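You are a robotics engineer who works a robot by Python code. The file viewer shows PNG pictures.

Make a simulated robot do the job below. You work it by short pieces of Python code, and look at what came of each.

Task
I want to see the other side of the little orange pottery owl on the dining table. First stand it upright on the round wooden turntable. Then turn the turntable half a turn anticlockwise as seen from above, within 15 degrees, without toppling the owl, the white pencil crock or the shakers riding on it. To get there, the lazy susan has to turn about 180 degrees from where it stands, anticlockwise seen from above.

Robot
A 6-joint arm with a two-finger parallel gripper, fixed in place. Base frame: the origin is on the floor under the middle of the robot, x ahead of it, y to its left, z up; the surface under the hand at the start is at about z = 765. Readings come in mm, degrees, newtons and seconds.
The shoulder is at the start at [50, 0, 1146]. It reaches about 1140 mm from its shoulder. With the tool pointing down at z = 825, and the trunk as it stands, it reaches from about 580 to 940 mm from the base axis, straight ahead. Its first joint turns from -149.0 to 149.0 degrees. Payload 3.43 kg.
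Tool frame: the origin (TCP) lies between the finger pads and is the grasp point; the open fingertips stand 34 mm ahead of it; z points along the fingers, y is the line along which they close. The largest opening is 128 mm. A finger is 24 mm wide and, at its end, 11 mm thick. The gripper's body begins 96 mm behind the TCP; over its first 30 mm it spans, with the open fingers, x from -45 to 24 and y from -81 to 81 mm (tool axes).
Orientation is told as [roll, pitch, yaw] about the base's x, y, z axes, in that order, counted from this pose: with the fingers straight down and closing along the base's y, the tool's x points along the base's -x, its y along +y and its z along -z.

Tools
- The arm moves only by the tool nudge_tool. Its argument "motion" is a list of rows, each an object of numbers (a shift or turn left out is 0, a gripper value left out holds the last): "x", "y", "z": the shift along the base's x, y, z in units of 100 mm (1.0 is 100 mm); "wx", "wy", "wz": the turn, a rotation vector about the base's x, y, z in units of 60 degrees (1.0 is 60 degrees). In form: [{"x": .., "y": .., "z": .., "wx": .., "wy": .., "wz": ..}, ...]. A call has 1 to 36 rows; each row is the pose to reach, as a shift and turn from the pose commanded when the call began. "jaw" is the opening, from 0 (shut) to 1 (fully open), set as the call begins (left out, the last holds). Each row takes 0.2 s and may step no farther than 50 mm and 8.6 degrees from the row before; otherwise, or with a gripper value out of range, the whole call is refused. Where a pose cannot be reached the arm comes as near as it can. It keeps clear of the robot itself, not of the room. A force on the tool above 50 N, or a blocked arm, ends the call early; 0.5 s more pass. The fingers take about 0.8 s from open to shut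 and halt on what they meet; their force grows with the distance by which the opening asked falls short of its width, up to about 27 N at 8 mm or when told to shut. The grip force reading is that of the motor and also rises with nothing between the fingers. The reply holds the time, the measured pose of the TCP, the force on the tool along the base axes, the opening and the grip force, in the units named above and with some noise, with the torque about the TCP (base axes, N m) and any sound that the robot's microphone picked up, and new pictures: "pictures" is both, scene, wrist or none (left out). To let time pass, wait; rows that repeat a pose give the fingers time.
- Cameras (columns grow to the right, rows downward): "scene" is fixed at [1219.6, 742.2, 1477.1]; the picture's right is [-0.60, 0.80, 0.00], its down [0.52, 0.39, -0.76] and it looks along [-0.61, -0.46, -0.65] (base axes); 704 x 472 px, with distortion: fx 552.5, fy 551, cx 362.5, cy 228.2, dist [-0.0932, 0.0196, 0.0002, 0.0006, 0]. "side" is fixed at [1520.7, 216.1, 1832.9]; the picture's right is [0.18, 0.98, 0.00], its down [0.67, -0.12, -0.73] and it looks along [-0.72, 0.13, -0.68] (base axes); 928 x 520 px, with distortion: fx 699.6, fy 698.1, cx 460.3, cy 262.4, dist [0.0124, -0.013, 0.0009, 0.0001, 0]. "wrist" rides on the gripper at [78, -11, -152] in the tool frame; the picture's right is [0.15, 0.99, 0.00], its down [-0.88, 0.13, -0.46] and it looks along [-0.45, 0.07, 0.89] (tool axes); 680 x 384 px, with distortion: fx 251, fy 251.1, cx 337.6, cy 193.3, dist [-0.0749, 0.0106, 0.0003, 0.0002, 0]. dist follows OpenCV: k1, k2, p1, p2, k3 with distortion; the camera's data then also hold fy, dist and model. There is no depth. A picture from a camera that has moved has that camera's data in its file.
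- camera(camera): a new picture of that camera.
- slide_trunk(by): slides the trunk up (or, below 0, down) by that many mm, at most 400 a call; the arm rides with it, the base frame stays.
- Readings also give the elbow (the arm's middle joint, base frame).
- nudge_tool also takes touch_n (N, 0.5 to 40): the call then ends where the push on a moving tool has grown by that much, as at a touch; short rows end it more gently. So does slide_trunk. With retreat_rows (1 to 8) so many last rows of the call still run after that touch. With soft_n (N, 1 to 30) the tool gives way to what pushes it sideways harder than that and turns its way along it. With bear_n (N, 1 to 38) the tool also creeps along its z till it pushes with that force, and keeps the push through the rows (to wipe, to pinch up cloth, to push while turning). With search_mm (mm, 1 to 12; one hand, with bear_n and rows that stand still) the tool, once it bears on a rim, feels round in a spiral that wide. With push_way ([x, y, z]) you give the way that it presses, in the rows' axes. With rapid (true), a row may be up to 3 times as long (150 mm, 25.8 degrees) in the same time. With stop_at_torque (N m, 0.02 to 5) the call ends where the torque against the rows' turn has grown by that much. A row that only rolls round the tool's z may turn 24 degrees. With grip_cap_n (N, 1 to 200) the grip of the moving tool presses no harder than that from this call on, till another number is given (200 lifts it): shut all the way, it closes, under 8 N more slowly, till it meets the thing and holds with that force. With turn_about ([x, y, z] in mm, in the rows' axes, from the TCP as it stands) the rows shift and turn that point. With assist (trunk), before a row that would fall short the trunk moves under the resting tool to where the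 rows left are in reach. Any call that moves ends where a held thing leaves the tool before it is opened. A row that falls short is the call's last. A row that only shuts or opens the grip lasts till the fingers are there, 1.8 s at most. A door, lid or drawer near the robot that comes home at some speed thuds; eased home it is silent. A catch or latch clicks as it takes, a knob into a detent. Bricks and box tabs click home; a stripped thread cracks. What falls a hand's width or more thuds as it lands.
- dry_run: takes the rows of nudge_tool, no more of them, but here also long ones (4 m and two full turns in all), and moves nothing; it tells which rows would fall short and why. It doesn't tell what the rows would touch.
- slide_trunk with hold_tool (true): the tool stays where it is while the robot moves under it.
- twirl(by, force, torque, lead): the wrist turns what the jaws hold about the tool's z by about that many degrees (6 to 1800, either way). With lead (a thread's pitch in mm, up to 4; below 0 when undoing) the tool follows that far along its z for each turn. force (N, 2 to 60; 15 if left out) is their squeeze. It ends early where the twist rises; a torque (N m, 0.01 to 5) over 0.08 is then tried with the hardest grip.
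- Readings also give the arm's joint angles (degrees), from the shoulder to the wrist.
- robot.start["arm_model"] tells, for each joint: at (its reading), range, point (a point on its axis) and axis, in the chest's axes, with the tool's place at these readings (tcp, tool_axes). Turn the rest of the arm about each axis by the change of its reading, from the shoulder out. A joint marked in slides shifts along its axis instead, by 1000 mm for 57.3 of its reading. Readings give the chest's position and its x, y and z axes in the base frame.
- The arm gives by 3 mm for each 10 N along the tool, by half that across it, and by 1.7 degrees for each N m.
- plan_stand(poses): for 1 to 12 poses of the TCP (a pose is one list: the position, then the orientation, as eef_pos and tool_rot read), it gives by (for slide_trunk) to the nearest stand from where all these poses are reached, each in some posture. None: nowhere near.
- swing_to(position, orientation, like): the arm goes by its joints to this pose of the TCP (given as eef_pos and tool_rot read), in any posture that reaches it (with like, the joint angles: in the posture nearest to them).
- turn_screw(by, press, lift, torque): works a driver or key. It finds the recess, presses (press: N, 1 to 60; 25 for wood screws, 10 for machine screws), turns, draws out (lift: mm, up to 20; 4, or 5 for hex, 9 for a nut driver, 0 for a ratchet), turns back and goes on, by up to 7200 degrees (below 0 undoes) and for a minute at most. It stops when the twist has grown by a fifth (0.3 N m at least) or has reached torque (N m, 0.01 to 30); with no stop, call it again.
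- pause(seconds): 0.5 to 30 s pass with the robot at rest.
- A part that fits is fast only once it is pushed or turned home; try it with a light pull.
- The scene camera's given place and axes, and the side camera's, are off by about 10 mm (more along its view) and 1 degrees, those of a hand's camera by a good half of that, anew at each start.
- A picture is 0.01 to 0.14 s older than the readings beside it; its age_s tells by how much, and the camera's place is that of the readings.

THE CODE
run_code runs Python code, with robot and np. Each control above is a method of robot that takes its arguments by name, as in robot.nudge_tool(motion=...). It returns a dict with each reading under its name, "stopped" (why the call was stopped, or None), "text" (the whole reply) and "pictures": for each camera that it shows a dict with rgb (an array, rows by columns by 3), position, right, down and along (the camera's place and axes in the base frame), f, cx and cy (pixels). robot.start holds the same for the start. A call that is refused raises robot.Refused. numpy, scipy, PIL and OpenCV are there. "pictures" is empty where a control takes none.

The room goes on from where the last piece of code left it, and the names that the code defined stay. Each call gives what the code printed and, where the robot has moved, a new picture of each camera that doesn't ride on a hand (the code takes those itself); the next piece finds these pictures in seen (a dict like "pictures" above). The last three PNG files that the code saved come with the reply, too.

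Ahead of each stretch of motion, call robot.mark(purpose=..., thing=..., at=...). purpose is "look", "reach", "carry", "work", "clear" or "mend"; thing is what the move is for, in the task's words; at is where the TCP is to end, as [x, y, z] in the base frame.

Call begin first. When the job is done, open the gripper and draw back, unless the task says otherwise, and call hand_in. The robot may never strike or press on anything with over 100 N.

Request:
begin()

```text
The code runs in /workdir/runs/start0.
clock: 0.0
eef_pos: [816.7, 94.6, 1103.2]
tool_rot: [0.0, 0.0, 0.0]
contact_force: [0.5, 0.4, -0.3]
moment: [-0.04, -0.02, -0.04]
grip_width: 127.9
finger_force: 0.0
joint angles: [-7.0, 104.8, 0.0, 16.0, 0.0, -104.8, 7.1]
elbow: [718.5, 82.0, 1326.7]
trunk travel left (down, up): [-621.0, 89.0]
chest position: [0.4, 0.8, 1145.5]
chest axes: [[1.0, -0.0002, 0.0], [0.0002, 1.0, 0.0], [0.0, 0.0, 1.0]]
at 0 s; pictures: scene, side
```

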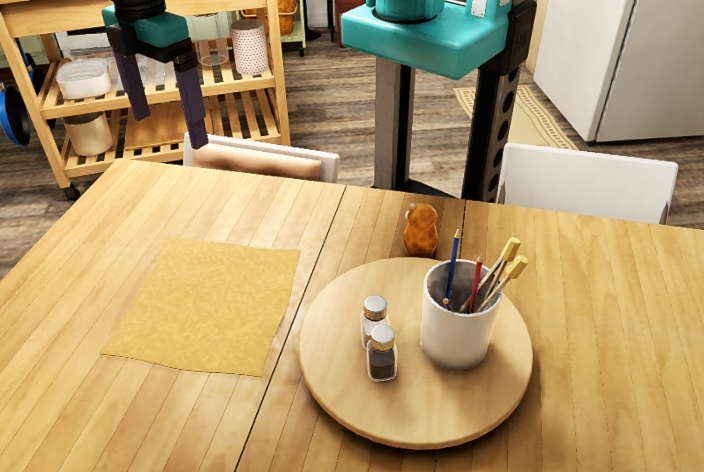

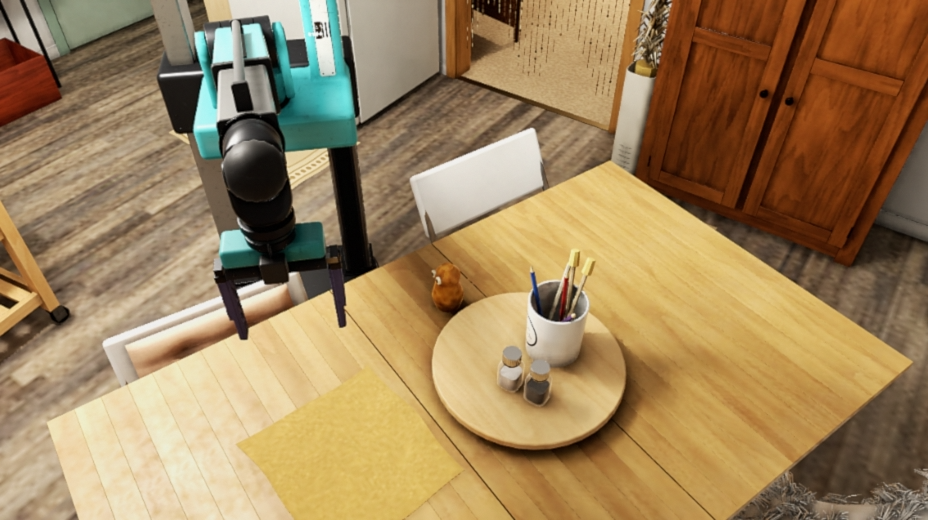

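```python
import cv2, os
from PIL import Image
print(robot.start.keys())
print(robot.start['arm_model'])
P={}
for c in ['scene','side','wrist']:
    r=robot.camera(camera=c)
    p=r['pictures'][c]; P[c]=p
    print(c,{k:v for k,v in p.items() if k!='rgb'})
def crop(p,box,s,name):
    im=Image.fromarray(p['rgb']).crop(box)
    im=im.resize((im.width*s,im.height*s),Image.BICUBIC); im.save(name)
crop(P['scene'],(280,180,560,460),4,'a.png')
crop(P['side'],(400,230,660,470),4,'b.png')
crop(P['wrist'],(0,0,680,384),2,'c.png')
```

```text
dict_keys(['stopped', 'text', 'clock', 'eef_pos', 'tool_rot', 'contact_force', 'moment', 'grip_width', 'finger_force', 'joint angles', 'elbow', 'trunk travel left (down, up)', 'chest position', 'chest axes', 'pictures', 'arm_model'])
{'at': [-7.04, 104.81, 0.0, 15.97, 0.0, -104.82, 7.06], 'range': [[-147.0, 147.0], [38.0, 138.0], [0.0, 0.0], [0.0, 22.0], [-164.0, 164.0], [-115.0, 115.0], [-172.0, 172.0]], 'point': [[50.0, 0.0, -129.8], [50.1, 0.0, 0.2], [433.8, 47.4, 102.4], [720.5, 82.8, 178.8], [720.5, 82.8, 178.8], [816.5, 94.6, 204.3], [816.4, 94.6, 139.3]], 'axis': [[0.0, 0.0, -1.0], [0.1226, -0.9925, 0.0], [0.0, 0.0, 0.0], [0.9595, 0.1185, 0.2556], [0.9595, 0.1185, 0.2556], [0.1226, -0.9925, 0.0], [-0.0001, 0.0, -1.0]], 'slides': [False, False, False, True, False, False, False], 'tcp': [816.4, 94.6, -41.7], 'tool_axes': [[-1.0, 0.0003, 0.0001], [0.0003, 1.0, 0.0], [-0.0001, 0.0, -1.0]]}
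scene {'position': array([1219.6,  742.2, 1477.1]), 'right': array([-0.6014,  0.799 ,  0.    ]), 'down': array([ 0.5181,  0.39  , -0.7613]), 'along': array([-0.6082, -0.4578, -0.6485]), 'f': 552.5, 'cx': 362.5, 'cy': 228.2, 'fy': 551.0, 'dist': array([-0.0932,  0.0196,  0.0002,  0.0006,  0.    ]), 'model': 'radial', 'age_s': 0.026}
side {'position': array([1520.7,  216.1, 1832.9]), 'right': array([0.1813, 0.9834, 0.    ]), 'down': array([ 0.6707, -0.1236, -0.7314]), 'along': array([-0.7192,  0.1326, -0.682 ]), 'f': 699.6, 'cx': 460.3, 'cy': 262.4, 'fy': 698.1, 'dist': array([ 0.0124, -0.013 ,  0.0009,  0.0001,  0.    ]), 'model': 'radial', 'age_s': 0.038}
wrist {'position': array([ 739. ,   83.8, 1256.5]), 'right': array([-1.478e-01,  9.890e-01,  5.000e-04]), 'down': array([0.8807, 0.1314, 0.455 ]), 'along': array([ 0.4499,  0.0676, -0.8905]), 'f': 251.0, 'cx': 337.6, 'cy': 193.3, 'fy': 251.1, 'dist': array([-0.0749,  0.0106,  0.0003,  0.0002,  0.    ]), 'model': 'radial', 'age_s': 0.023}
at 0 s; pictures: a.png, b.png, c.png
```

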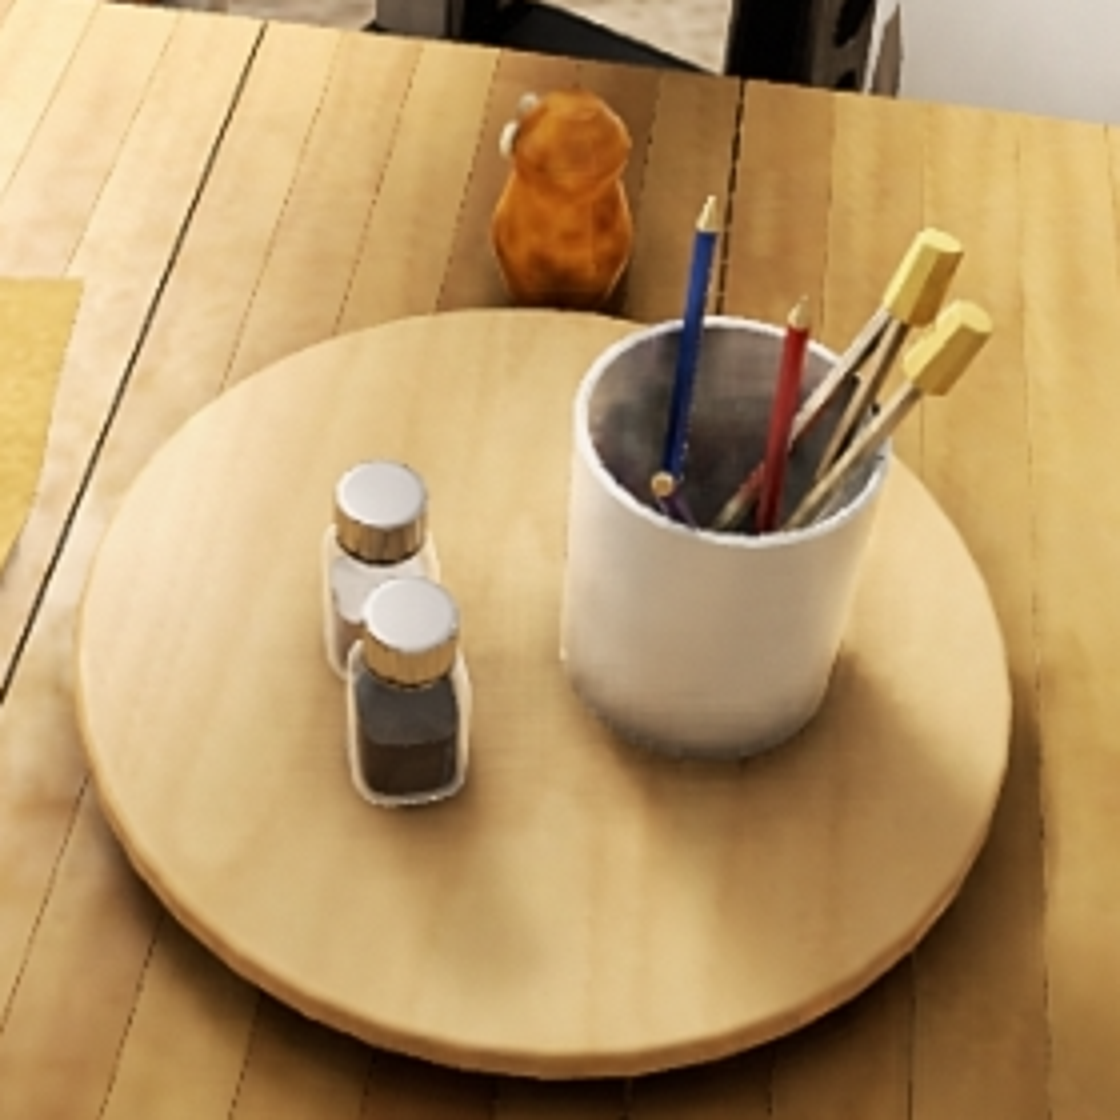

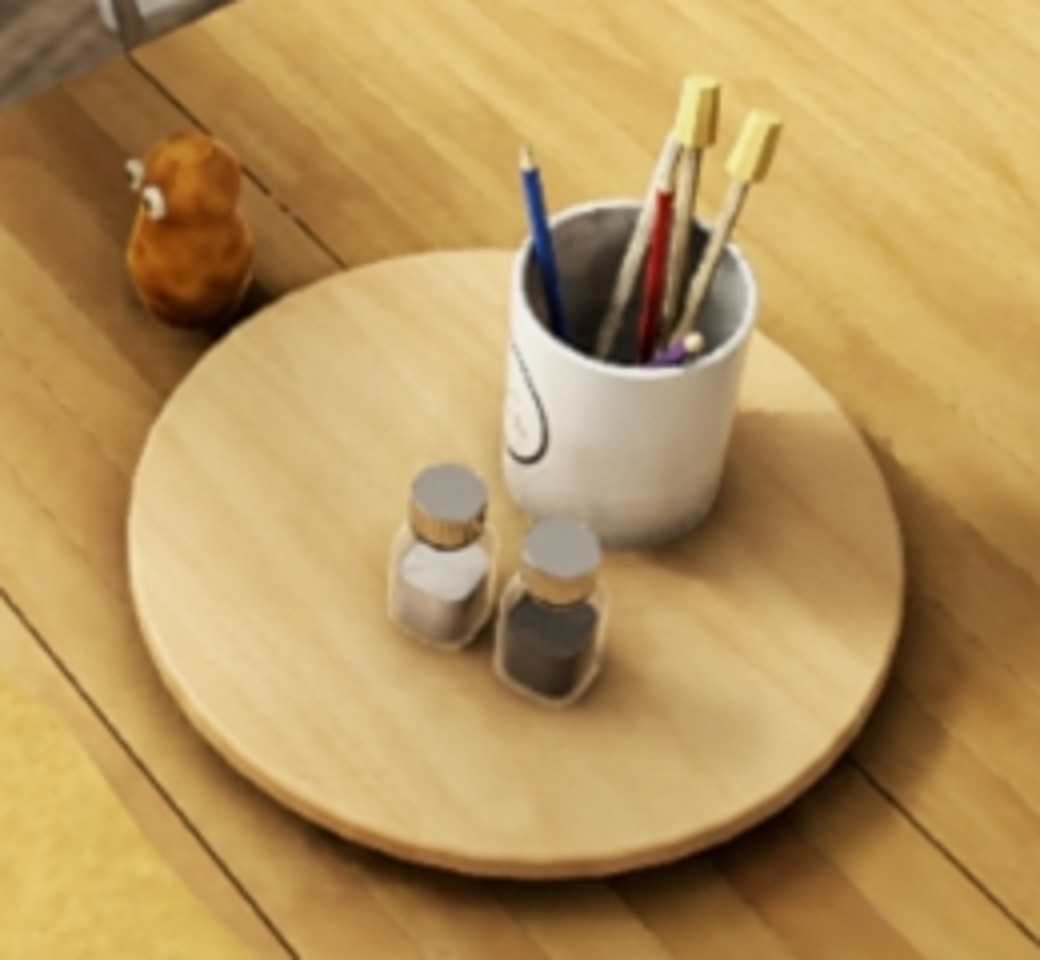

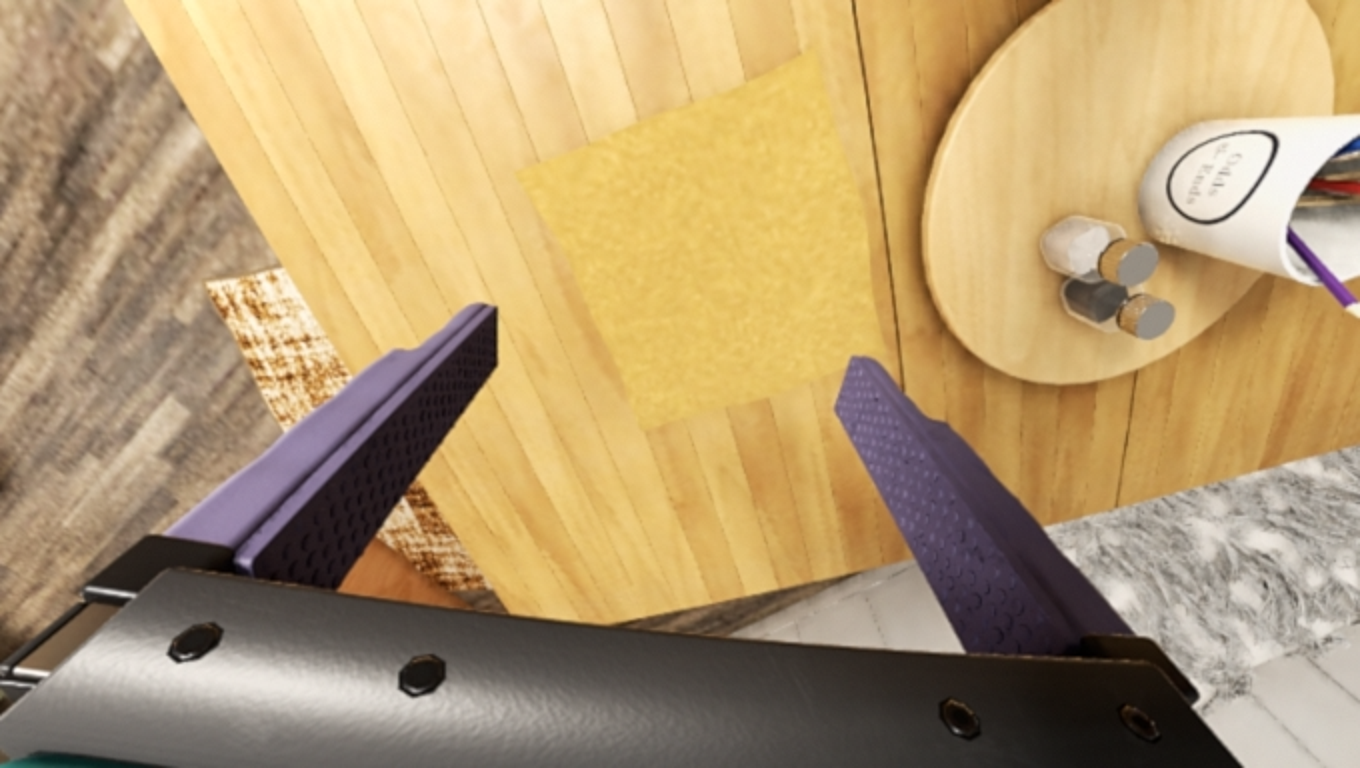

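```python
from scipy.optimize import least_squares
from scipy.spatial.transform import Rotation as Rot
def Kof(p): return np.array([[p['f'],0,p['cx']],[0,p.get('fy',p['f']),p['cy']],[0,0,1.]])
def Rof(p): return np.array([p['right'],p['down'],p['along']])
def ray(p,uv):
    n=cv2.undistortPoints(np.array(uv,float).reshape(-1,1,2),Kof(p),np.array(p['dist'])).reshape(2)
    d=Rof(p).T@np.array([n[0],n[1],1]); return np.array(p['position'],float),d/np.linalg.norm(d)
def proj(p,X):
    X=np.array(X,float).reshape(-1,3)
    c=(X-p['position'])@Rof(p).T
    return cv2.projectPoints(c,np.zeros(3),np.zeros(3),Kof(p),np.array(p['dist']))[0].reshape(-1,2)
def onz(p,uv,z):
    o,d=ray(p,uv); return o+d*(z-o[2])/d[2]
def tri(obs):
    A=np.zeros((3,3));b=np.zeros(3);L=[]
    for p,uv in obs:
        o,d=ray(p,uv);M=np.eye(3)-np.outer(d,d);A+=M;b+=M@o;L.append((o,M))
    X=np.linalg.solve(A,b)
    return X.round(1),[round(float(np.linalg.norm(M@(X-o))),1) for o,M in L]
A=lambda x,y:(280+x/4-.5,180+y/4-.5)
B=lambda x,y:(400+x/4-.5,230+y/4-.5)
C=lambda x,y:(x/2-.5,y/2-.5)
sc,sd,wr=P['scene'],P['side'],P['wrist']
F={'salt':(A(381,493),B(449,490),C(1136,263)),
'pepper':(A(411,612),B(561,547),C(1153,319)),
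'blue':(A(711,198),B(526,146),None),
'purple':(A(663,484),B(694,343),None),
'brush1':(A(940,240),B(701,82),None),
'brush2':(A(969,314),B(765,119),None),
'owlhead':(A(572,140),B(192,175),None),
'owlbody':(A(563,235),B(190,258),None),
'seam':(A(742,79),B(130,58),None),
}
for k,v in F.items():
    print(k,tri([(sc,v[0]),(sd,v[1])]), tri([(sc,v[0]),(sd,v[1]),(wr,v[2])]) if v[2] else '')
print('cloth',tri([(sc,(300,250)),(sd,(368,367)),(wr,C(815,50))]),tri([(sc,(168,238)),(sd,(238,443)),(wr,C(518,173))]),tri([(sc,(262,376)),(sd,(463,469))]))
for c in [sc,sd]:
    print(proj(c,[[816.7,94.6-69,1103.2-34],[816.7,94.6+69,1103.2-34]]))
crop(sc,(80,0,360,400),3,'a.png')
crop(sd,(200,230,480,520),4,'b.png')
```

```text
salt (array([787. , 442.4, 901.3]), [8.3, 8.3]) (array([772.9, 442.3, 889.5]), [14.1, 5.4, 9.1])
pepper (array([824.6, 481.6, 901.3]), [7.7, 7.7]) (array([811.8, 482.4, 890. ]), [13.3, 4.8, 8.8])
blue (array([672.2, 498.8, 987.5]), [7.9, 7.9]) 
purple (array([780.2, 545. , 967.1]), [7.7, 7.7]) 
brush1 (array([ 664.5,  578.5, 1005.2]), [8.1, 8.1]) 
brush2 (array([ 688.9,  600.3, 1002.2]), [7.6, 7.6]) 
owlhead (array([543.5, 371.2, 869.1]), [8.9, 8.9]) 
owlbody (array([542.2, 369.9, 810.4]), [8.1, 8.1]) 
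seam (array([359.1, 365.9, 787.4]), [8.3, 8.3]) 
cloth (array([662.7, 188.9, 768.9]), [13.7, 7.9, 8.0]) (array([793.4, -48.4, 768.6]), [13.0, 11.5, 6.9]) (array([921.7, 333.9, 784. ]), [7.7, 7.7])
[[148.74649135 113.49752446]
 [207.17037523 140.97615616]]
[[240.0737313  339.17884423]
 [337.29980321 326.02253992]]
at 0 s; pictures: a.png, b.png
```

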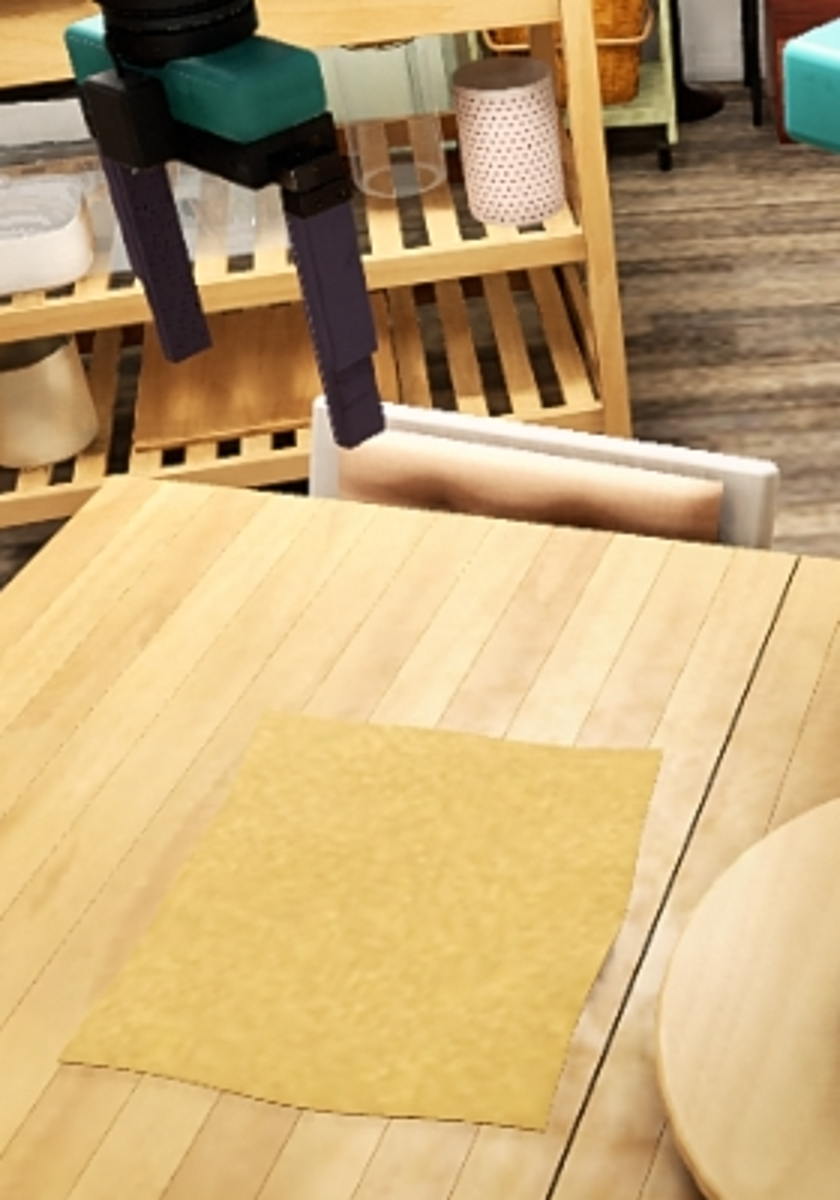

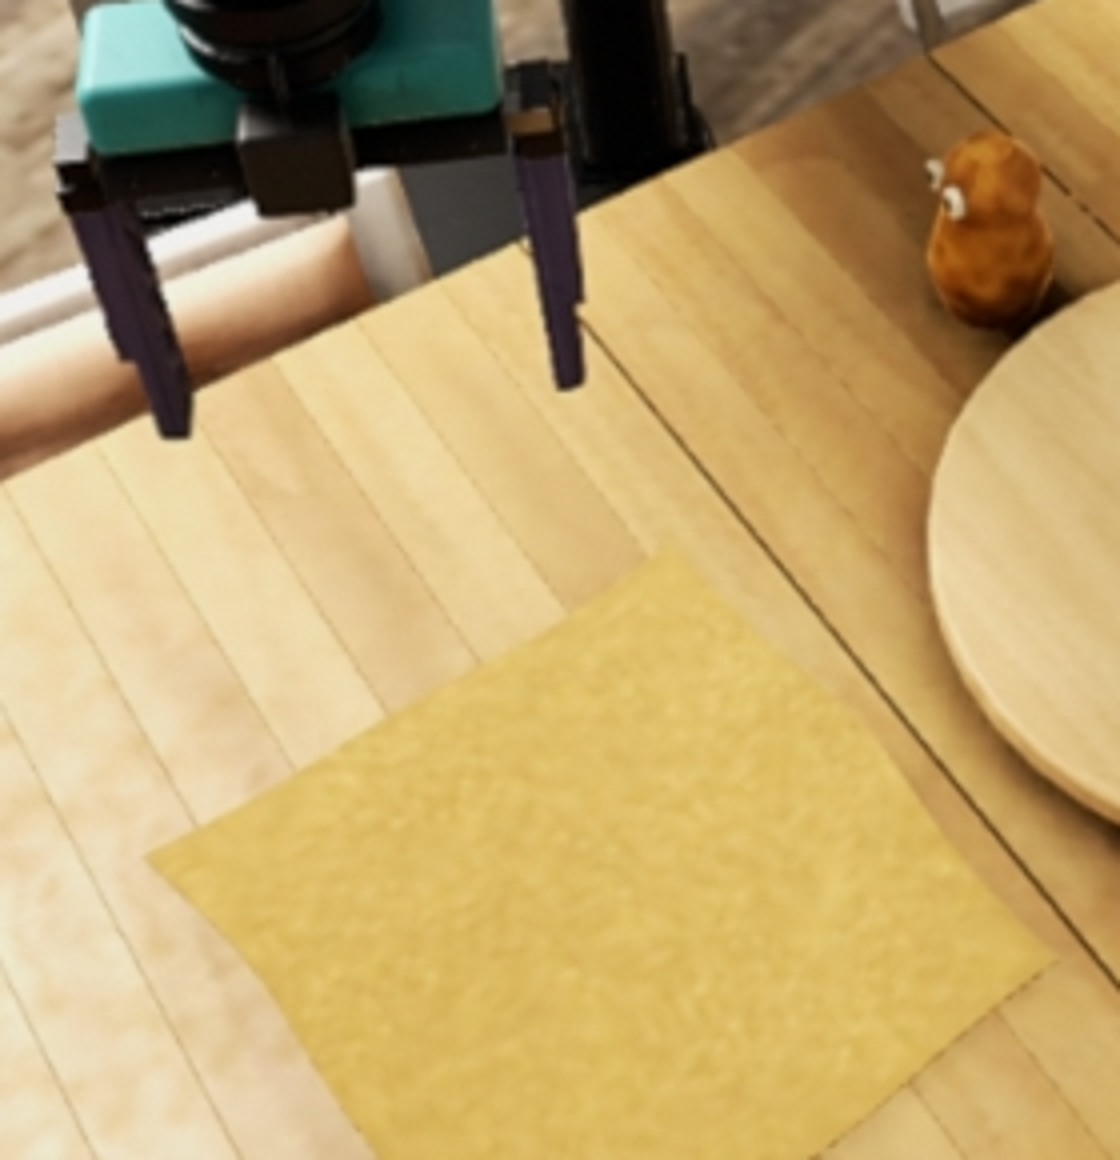

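```python
A2=lambda x,y:(80+x/3-.5,y/3-.5)
B2=lambda x,y:(200+x/4-.5,230+y/4-.5)
def toolR(rot): return Rot.from_euler('xyz',rot,degrees=True).as_matrix()@np.diag([-1,1,-1.])
def adj(p,d):
    # d: shift(3) and rotvec(3) in camera frame
    q=dict(p);R=Rof(p)
    q['position']=np.array(p['position'])+R.T@d[:3]
    R2=Rot.from_rotvec(np.radians(d[3:])).as_matrix()@R
    q['right'],q['down'],q['along']=R2
    return q
cams={'scene':(sc,0),'side':(sd,1),'w0':(wr,2)}
pts={}
for k,v in F.items():
    o={'scene':v[0],'side':v[1]}
    if v[2]:o['w0']=v[2]
    pts[k]=dict(obs=o,s=1.5 if 'owl' in k else .5)
pts['seam']['z']=765
pts['cl1']=dict(obs={'scene':A2(662,749),'side':B2(672,540),'w0':C(815,50)},z=766,s=.7)
pts['cl2']=dict(obs={'scene':A2(264,712),'side':B2(145,857),'w0':C(518,173)},z=766,s=.7)
pts['cl3']=dict(obs={'scene':A2(545,1131),'side':B2(1057,960)},z=766,s=.7)
pts['cl4']=dict(obs={'scene':A2(59,1061),'w0':C(643,432)},z=766,s=1)
pts['seam2']=dict(obs={'scene':A2(798,556),'side':B2(521,241)},z=765,s=.7)
pts['corner']=dict(obs={'scene':A2(108,477),'side':(47.5,421.5)},z=765,s=1)
pts['f1']=dict(obs={'scene':A2(188,353),'side':B2(175,432),'w0':C(487,332)},X=[816.7,94.6-69.5,1069.2],s=1.5)
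pts['f2']=dict(obs={'scene':A2(358,436),'side':B2(570,383),'w0':C(860,385)},X=[816.7,94.6+69.5,1069.2],s=1.5)
def bundle():
    names=list(pts)
    x0=np.concatenate([np.zeros(19)]+[tri([(cams[c][0],uv) for c,uv in pts[n]['obs'].items()])[0] if len(pts[n]['obs'])>1 else pts[n]['X'] for n in names])
    def res(x):
        r=[x[0:6]/[7,7,12,.7,.7,.7],x[6:12]/[7,7,12,.7,.7,.7],x[12:18]/[4,4,6,.45,.45,.45],[x[18]/3]]
        cs={c:adj(p,x[6*i:6*i+6]) for c,(p,i) in cams.items()}
        for j,n in enumerate(names):
            X=x[19+3*j:22+3*j];e=pts[n]
            for c,uv in e['obs'].items(): r.append((proj(cs[c],X)[0]-uv)/e['s'])
            if 'z' in e:r.append([(X[2]-e['z']-x[18])/1])
            if 'X' in e:r.append((X-e['X'])/1.5)
        return np.concatenate(r)
    s=least_squares(res,x0,loss='soft_l1')
    print('cost',s.cost,len(s.fun));print(s.x[:18].reshape(3,6).round(2),s.x[18])
    for j,n in enumerate(names): pts[n]['est']=s.x[19+3*j:22+3*j];print(n,pts[n]['est'].round(1))
    return s.x[:18].reshape(3,6)
D=bundle()
SC,SD,W0=adj(sc,D[0]),adj(sd,D[1]),adj(wr,D[2])
rimA=[A(*u) for u in [(480,309),(350,333),(220,396),(125,492),(80,630),(600,316),(900,463),(975,560),(1011,700),(560,1050),(350,1005),(780,1008),(930,900),(180,885)]]
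rimB=[B(*u) for u in [(470,249),(345,268),(230,328),(150,425),(128,530),(790,360),(870,450),(904,570),(540,860),(350,812),(730,812),(850,700),(200,680)]]
rimC=[C(*u) for u in [(1040,10),(975,85),(936,180),(930,260),(975,352),(1060,383),(1140,366),(1230,305),(1333,90),(1315,15)]]
def rr(x):
    return np.array([np.hypot(*(onz(c,u,x[2])[:2]-x[:2]))-x[3] for c,us in [(SC,rimA),(SD,rimB),(W0,rimC)] for u in us])
s=least_squares(rr,[730,470,800,180]);print(s.x,s.fun.round(1))
```

```text
cost 12.156383068097316 112
[[10.26 -5.5   4.15 -0.05 -0.07 -0.21]
 [-0.86  0.37  0.25  0.3   0.26  0.06]
 [-1.14 -3.13 15.22 -0.29  0.1  -0.31]] 0.32317430989932583
salt [768.8 439.2 882.3]
pepper [807.5 479.2 882.1]
blue [653.1 497.6 972.1]
purple [762.5 544.5 950.2]
brush1 [645.2 578.9 989.8]
brush2 [669.7 601.2 986.5]
owlhead [520.9 366.8 850. ]
owlbody [519.  365.1 789.4]
seam [331.5 361.1 765.3]
cl1 [658.8 186.3 766.7]
cl2 [789.5 -51.9 765.9]
cl3 [910.2 328.8 766.2]
cl4 [1039.6   89.8  766.3]
seam2 [440.2 124.2 765.3]
corner [ 682.6 -387.   765.5]
f1 [ 816.5   24.3 1069. ]
f2 [ 817.4  165.1 1069.7]
[723.80719442 484.58254    796.90913806 179.57604712] [-1.4 -1.5 -0.6  0.6 -0.  -2.6 -2.9 -0.7  0.3  0.8  0.6 -0.1 -0.9 -0.8
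 -1.2  1.   1.4  1.8  0.7 -3.   0.6  1.7  2.8 -1.5 -0.6 -4.6 -8.2  3.1
  2.4  0.8  1.3  1.6  1.8  1.1  0.5  3.3  2.6]
at 0 s; pictures: none, as the robot has not moved
```

```python
def avg(c,n=6):
    ps=[robot.camera(camera=c)['pictures'][c] for _ in range(n)]
    p=dict(ps[-1]);p['rgb']=np.mean([q['rgb'].astype(float) for q in ps],0).round().astype(np.uint8)
    for k in ['position','right','down','along']: p[k]=np.mean([q[k] for q in ps],0)
    return p
S0={c:avg(c) for c in ['scene','side','wrist']}
a=Image.fromarray(S0['scene']['rgb']).crop((390,195,450,265)).resize((720,840),Image.BICUBIC)
b=Image.fromarray(S0['side']['rgb']).crop((418,253,478,323)).resize((720,840),Image.BICUBIC)
im=Image.new('RGB',(1440,840));im.paste(a,(0,0));im.paste(b,(720,0));im.save('a.png')
crop(S0['wrist'],(200,120,480,260),5,'b.png')
print(S0['wrist']['position'])
print((proj(S0['wrist'],[[816.7+dx,94.6+dy,1069.2] for dy in(-64,64) for dx in (-12,12)])-[200,120]+.5)*5)
print('crock top',tri([(SC,A(733,430)),(SD,B(634,288))]))
print('eyes',tri([(SC,A(510,138)),(SD,B(153,201))]),tri([(SC,A(528,104)),(SD,B(134,173))]))
print(robot.camera(camera='scene')['text'])
```

```text
[ 739.    83.8 1256.5]
[[ 288.30350906  147.61010395]
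 [ 287.15495565  288.21236147]
 [1087.21621564  260.63055386]
 [1046.94114707  390.23908927]]
crock top (array([699.3, 539.3, 919. ]), [0.4, 0.4])
eyes (array([537.8, 344.4, 851.5]), [0.4, 0.4]) (array([514.7, 338.2, 852. ]), [1.1, 1.1])
taken
at 0 s; pictures: a.png, b.png
```

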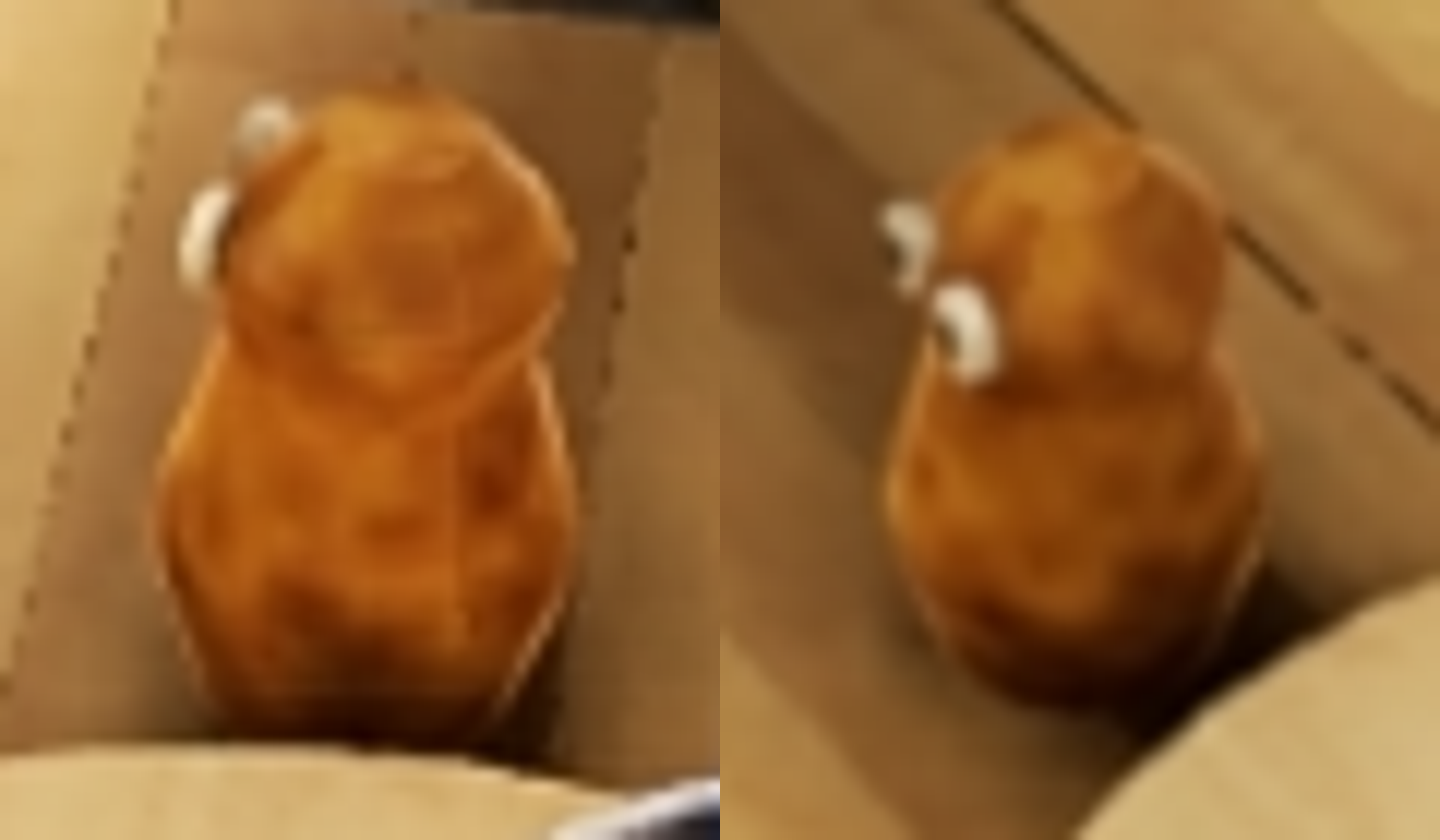

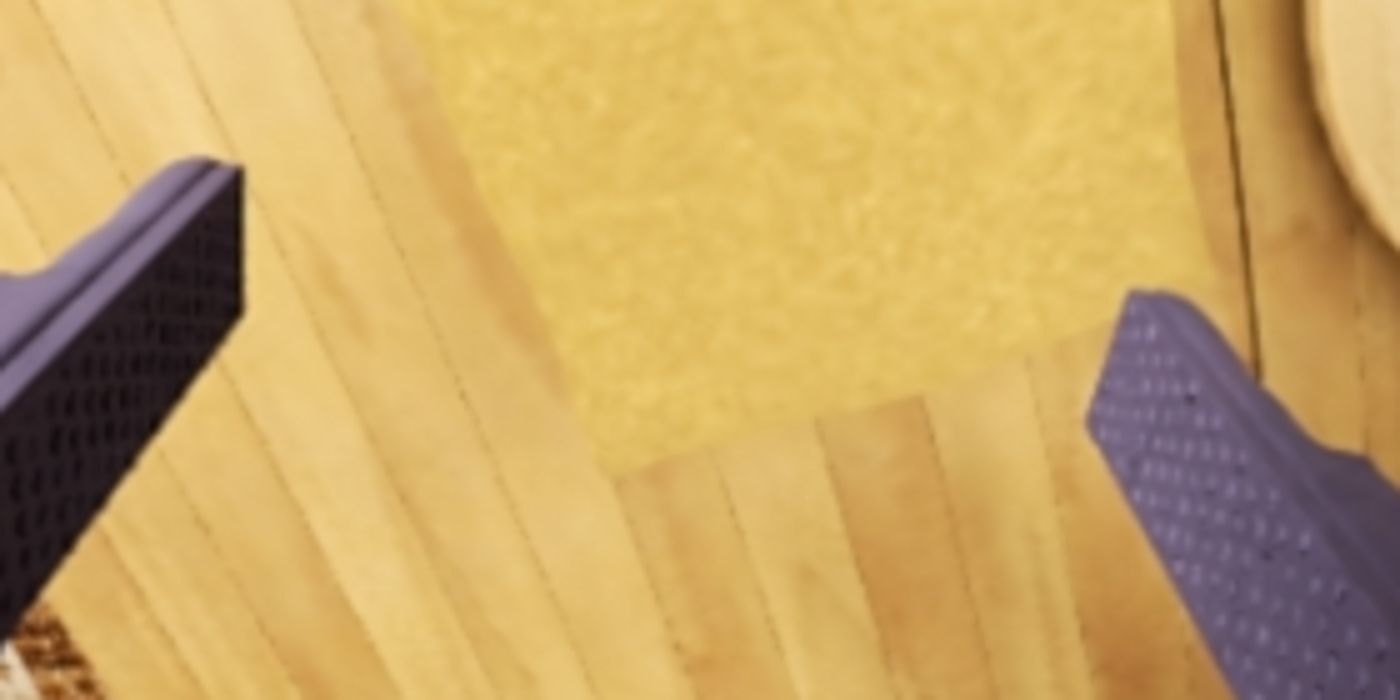

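```python
cmd={'p':np.array([816.7,94.6,1103.2]),'R':toolR([0,0,0])}
def rows_of(poses,p0=None,R0=None):
    p0=cmd['p'] if p0 is None else p0; R0=cmd['R'] if R0 is None else R0
    out=[]
    for p,R in poses:
        d=(np.array(p)-p0)/100; w=np.degrees(Rot.from_matrix(R@R0.T).as_rotvec())/60
        out.append(dict(zip(['x','y','z','wx','wy','wz'],map(float,np.r_[d,w]))))
    return out
def ease(n): t=np.arange(1,n+1)/n; return t*t*(3-2*t)
def line(p,R,n,p0=None,R0=None):
    p0=cmd['p'] if p0 is None else p0; R0=cmd['R'] if R0 is None else R0
    w=Rot.from_matrix(R@R0.T).as_rotvec()
    return [(p0+(np.array(p)-p0)*s,Rot.from_rotvec(w*s).as_matrix()@R0) for s in ease(n)]
def go(poses,**k):
    r=robot.nudge_tool(motion=rows_of(poses),**k)
    if r['stopped']: cmd['p']=np.array(r['eef_pos'],float);cmd['R']=toolR(r['tool_rot'])
    else: cmd['p'],cmd['R']=np.array(poses[-1][0],float),poses[-1][1]
    print(r['text']);return r
path=line([520,366,945],toolR([0,0,62]),16)
d=robot.dry_run(motion=rows_of(path+[([520,366,812],toolR([0,0,62]))]));print(d['text'])
```

```text
every row is in reach
at 0 s; pictures: scene, side
```

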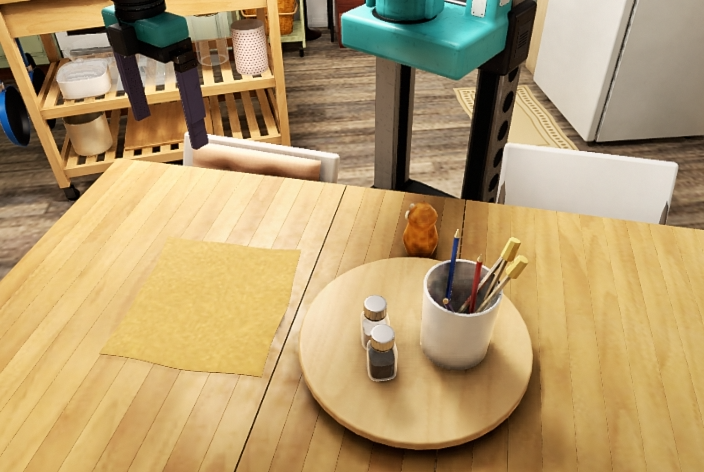

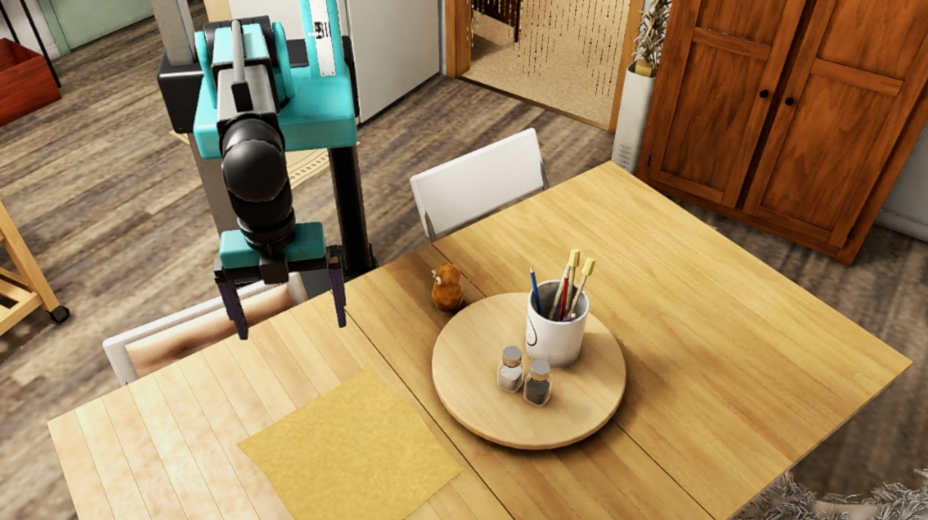

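```python
robot.mark(purpose='reach',thing='orange pottery owl',at=[520,366,814])
r=go(path,jaw=0.70)
R1=r
S1={c:avg(c,4) for c in ['scene','side','wrist']}
crop(S1['wrist'],(0,0,680,384),2,'c.png')
crop(S1['scene'],(340,100,520,280),5,'a.png')
crop(S1['side'],(380,170,540,330),6,'b.png')
```

```text
clock: 3.6
eef_pos: [518.6, 367.4, 946.0]
tool_rot: [-0.1, 0.0, 62.0]
contact_force: [-0.2, -0.1, 0.4]
moment: [-0.01, 0.02, 0.0]
grip_width: 89.9
finger_force: 0.1
joint angles: [-38.0, 94.4, 0.0, 4.4, -0.1, -94.4, -24.0]
elbow: [438.7, 303.6, 1185.0]
joints allow a turn about the tool's z of: [190.0, -140.0]
trunk travel left (down, up): [-621.0, 89.0]
chest position: [0.2, 0.9, 1145.5]
chest axes: [[1.0, -0.0002, 0.0001], [0.0002, 1.0, -0.0001], [-0.0001, 0.0001, 1.0]]
at 4 s; pictures: scene, side, c.png, a.png, b.png
```

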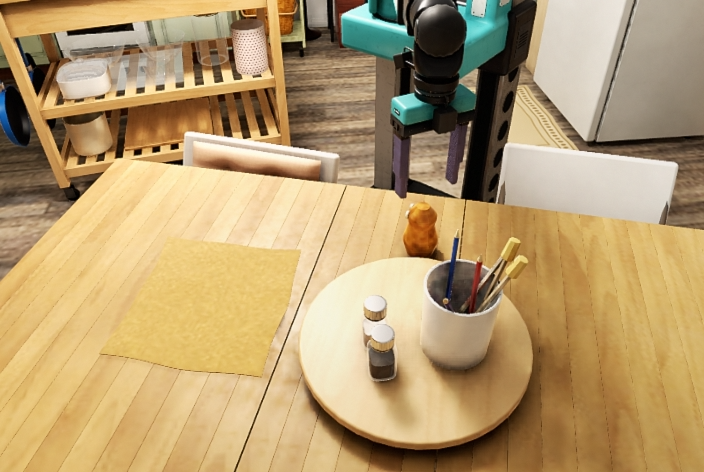

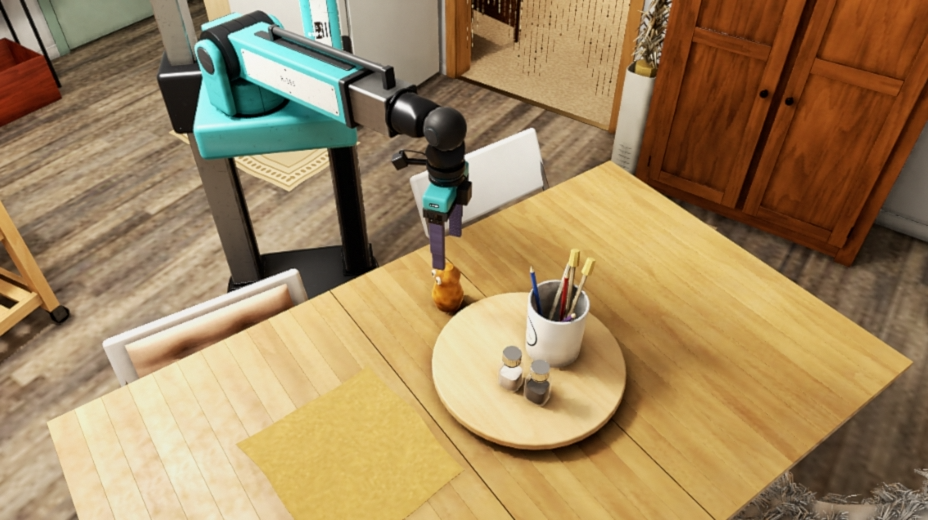

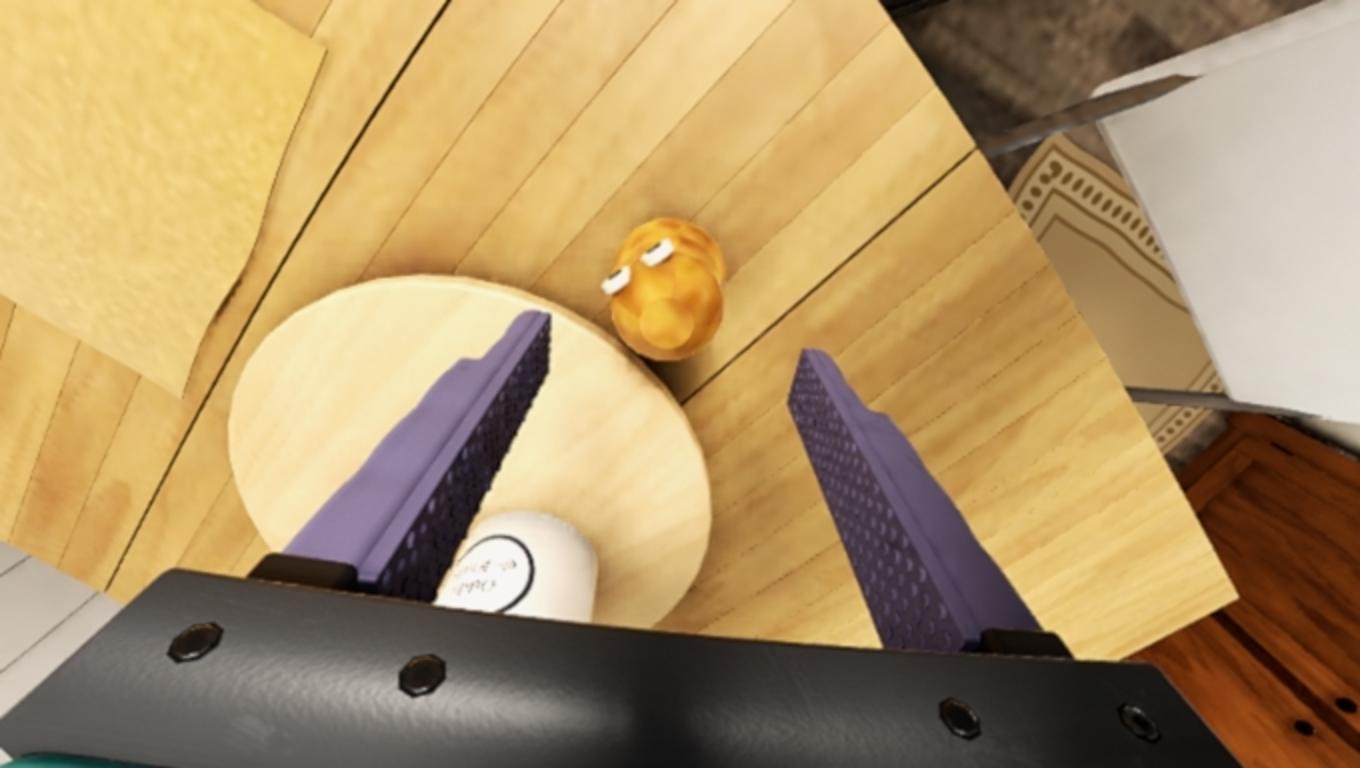

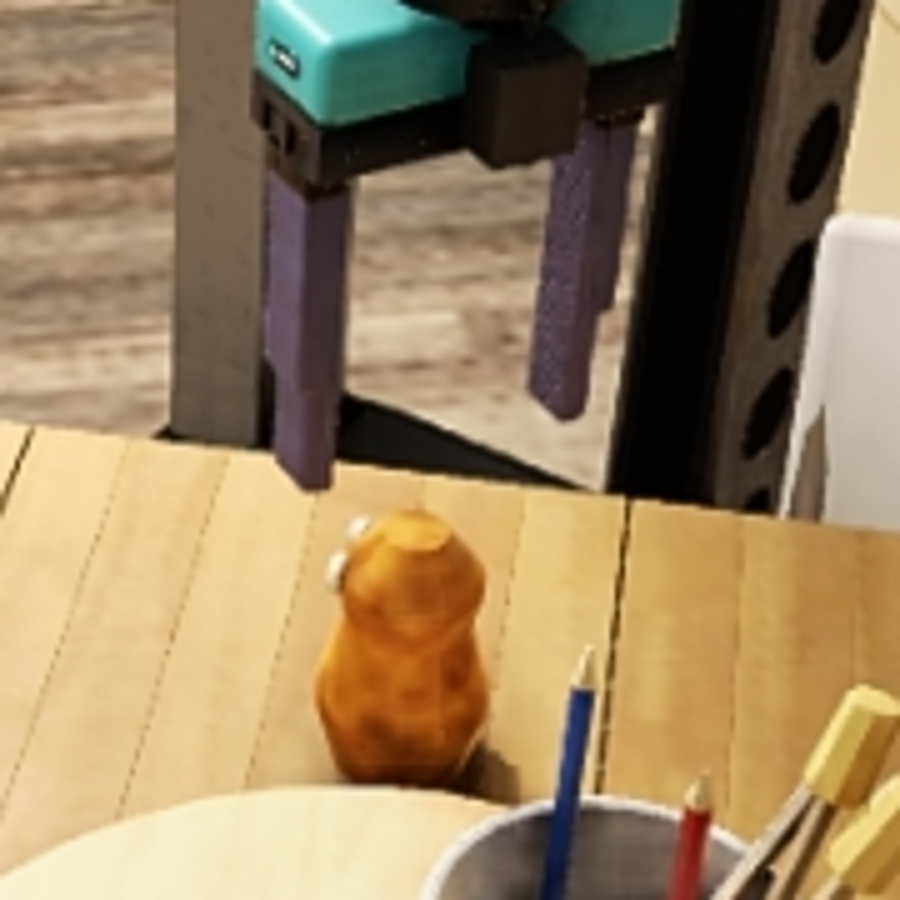

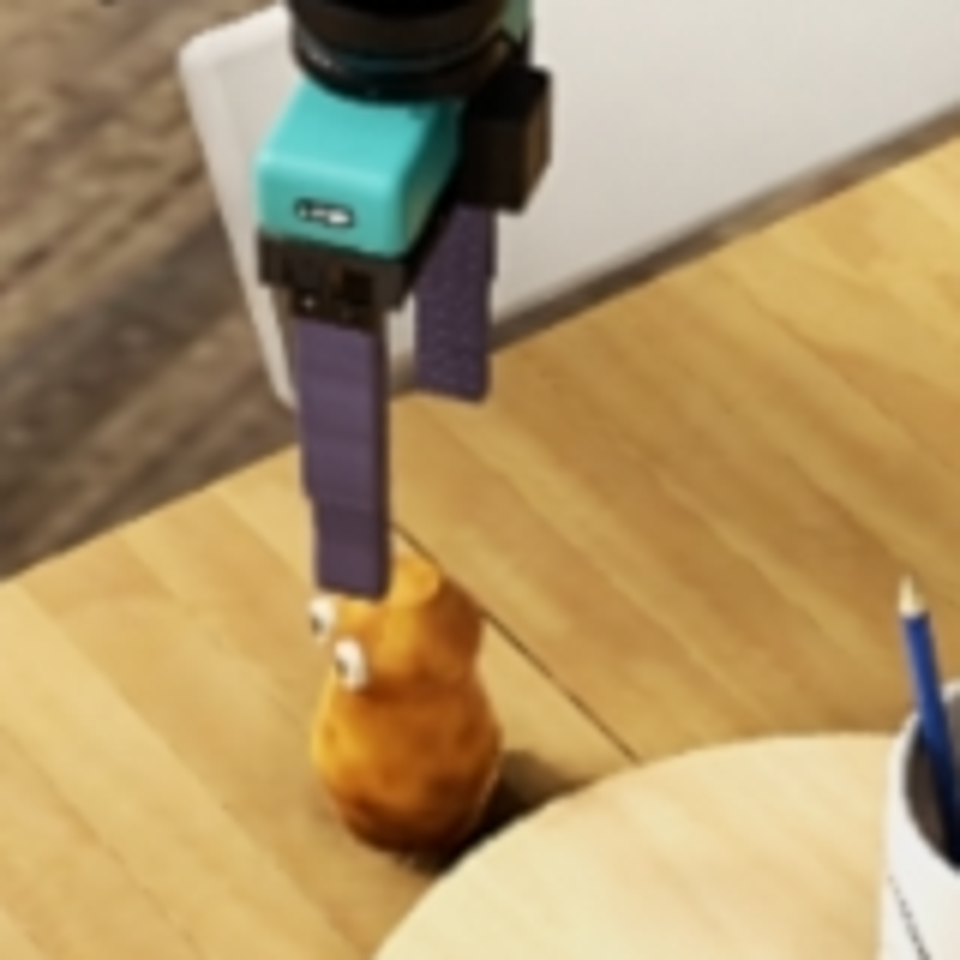

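```python
A3=lambda x,y:(340+x/5-.5,100+y/5-.5)
B3=lambda x,y:(380+x/6-.5,170+y/6-.5)
cams['w1']=(S1['wrist'],2)
for k in ['owlhead','owlbody']: pts.pop(k,None)
for k in ['f1','f2']: pts[k]['obs'].pop('w0',None)
T=np.array(R1['eef_pos']);RR=toolR(R1['tool_rot'])
pts['f3']=dict(obs={'scene':A3(304,474),'side':B3(352,586)},X=T+RR@[0,-50.5,34],s=.8)
pts['f4']=dict(obs={'scene':A3(556,404),'side':B3(451,389)},X=T+RR@[0,50.5,34],s=.8)
pts['owltop']=dict(obs={'scene':A3(415,531),'side':B3(402,580),'w1':C(665,324)},s=.7)
pts['eye1']=dict(obs={'scene':A3(338,572),'side':B3(351,665),'w1':C(616,281)},s=.7)
pts['eye2']=dict(obs={'scene':A3(358,535),'side':B3(323,617),'w1':C(658,252)},s=.9)
pts['seam']['obs']['w1']=C(977,147)
pts['cl1']['obs']['w1']=C(327,49)
pts['cl3']['obs']['w1']=C(182,399)
pts['corner2']=dict(obs={'side':(610.5,161),'w1':C(1239,597)},z=765,s=1)
D=bundle()
SC,SD,W0,W1=adj(sc,D[0]),adj(sd,D[1]),adj(wr,D[2]),adj(S1['wrist'],D[2])
rimD=[C(*u) for u in [(260,535),(229,430),(245,365),(320,300),(430,280),(500,292),(600,338),(670,405),(711,510),(690,585)]]
def rr(x):
    return np.array([np.hypot(*(onz(c,u,x[2])[:2]-x[:2]))-x[3] for c,us in [(SC,rimA),(SD,rimB),(W0,rimC),(W1,rimD)] for u in us])
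s=least_squares(rr,[730,470,800,180],loss='soft_l1');print(s.x,s.fun.round(1))
print('body',tri([(SC,A3(402,695)),(SD,B3(406,742)),(W1,C(670,272))]))
crop(S1['wrist'],(270,90,400,210),8,'c.png')
```

```text
cost 15.061608617331576 143
[[ 8.760e+00 -4.440e+00  1.850e+00 -1.900e-01 -1.400e-01 -1.000e-02]
 [ 4.000e-01  3.800e+00 -2.100e+00  1.000e-01  2.900e-01  1.300e-01]
 [-1.830e+00 -2.020e+00  1.552e+01 -1.900e-01 -1.100e-01 -2.500e-01]] 2.2465533322451585
salt [769.6 439.7 884. ]
pepper [808.2 479.7 883.9]
blue [654.5 497.8 974.8]
purple [763.6 544.9 952.6]
brush1 [646.5 579.1 992.6]
brush2 [670.9 601.4 989.3]
seam [328.9 360.4 767.1]
cl1 [660.2 186.3 769. ]
cl2 [791.3 -50.4 768. ]
cl3 [911.  329.8 768.1]
cl4 [1040.7   91.8  768.2]
seam2 [440.4 124.2 767.3]
corner [ 684.7 -385.9  767.4]
f1 [ 816.7   24.9 1068.9]
f2 [ 817.4  164.1 1069.1]
f3 [563.2 343.3 912.3]
f4 [473.9 390.9 912. ]
owltop [525.3 366.9 875.7]
eye1 [542.  345.9 856.8]
eye2 [519.  340.  857.2]
corner2 [ 88.2 872.5 767.2]
[725.63278767 484.75996093 800.00624166 179.49377415] [-1.  -1.7 -1.4 -0.5 -1.2 -1.7 -1.5  0.6  1.1  0.6  0.2 -0.  -0.5 -1.5
 -0.   1.9  1.9  1.8  0.4 -2.3  0.9  1.6  2.5 -1.9 -1.  -4.9 -8.6  4.
  3.2  1.2  1.2  0.6  0.3 -0.3 -0.6  2.9  2.4  1.4 -0.1  0.9  0.1  0.1
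 -0.6 -1.1 -1.7 -0.4 -0.9]
body (array([522.5, 365.6, 795.2]), [0.9, 0.8, 1.1])
at 4 s; pictures: c.png
```

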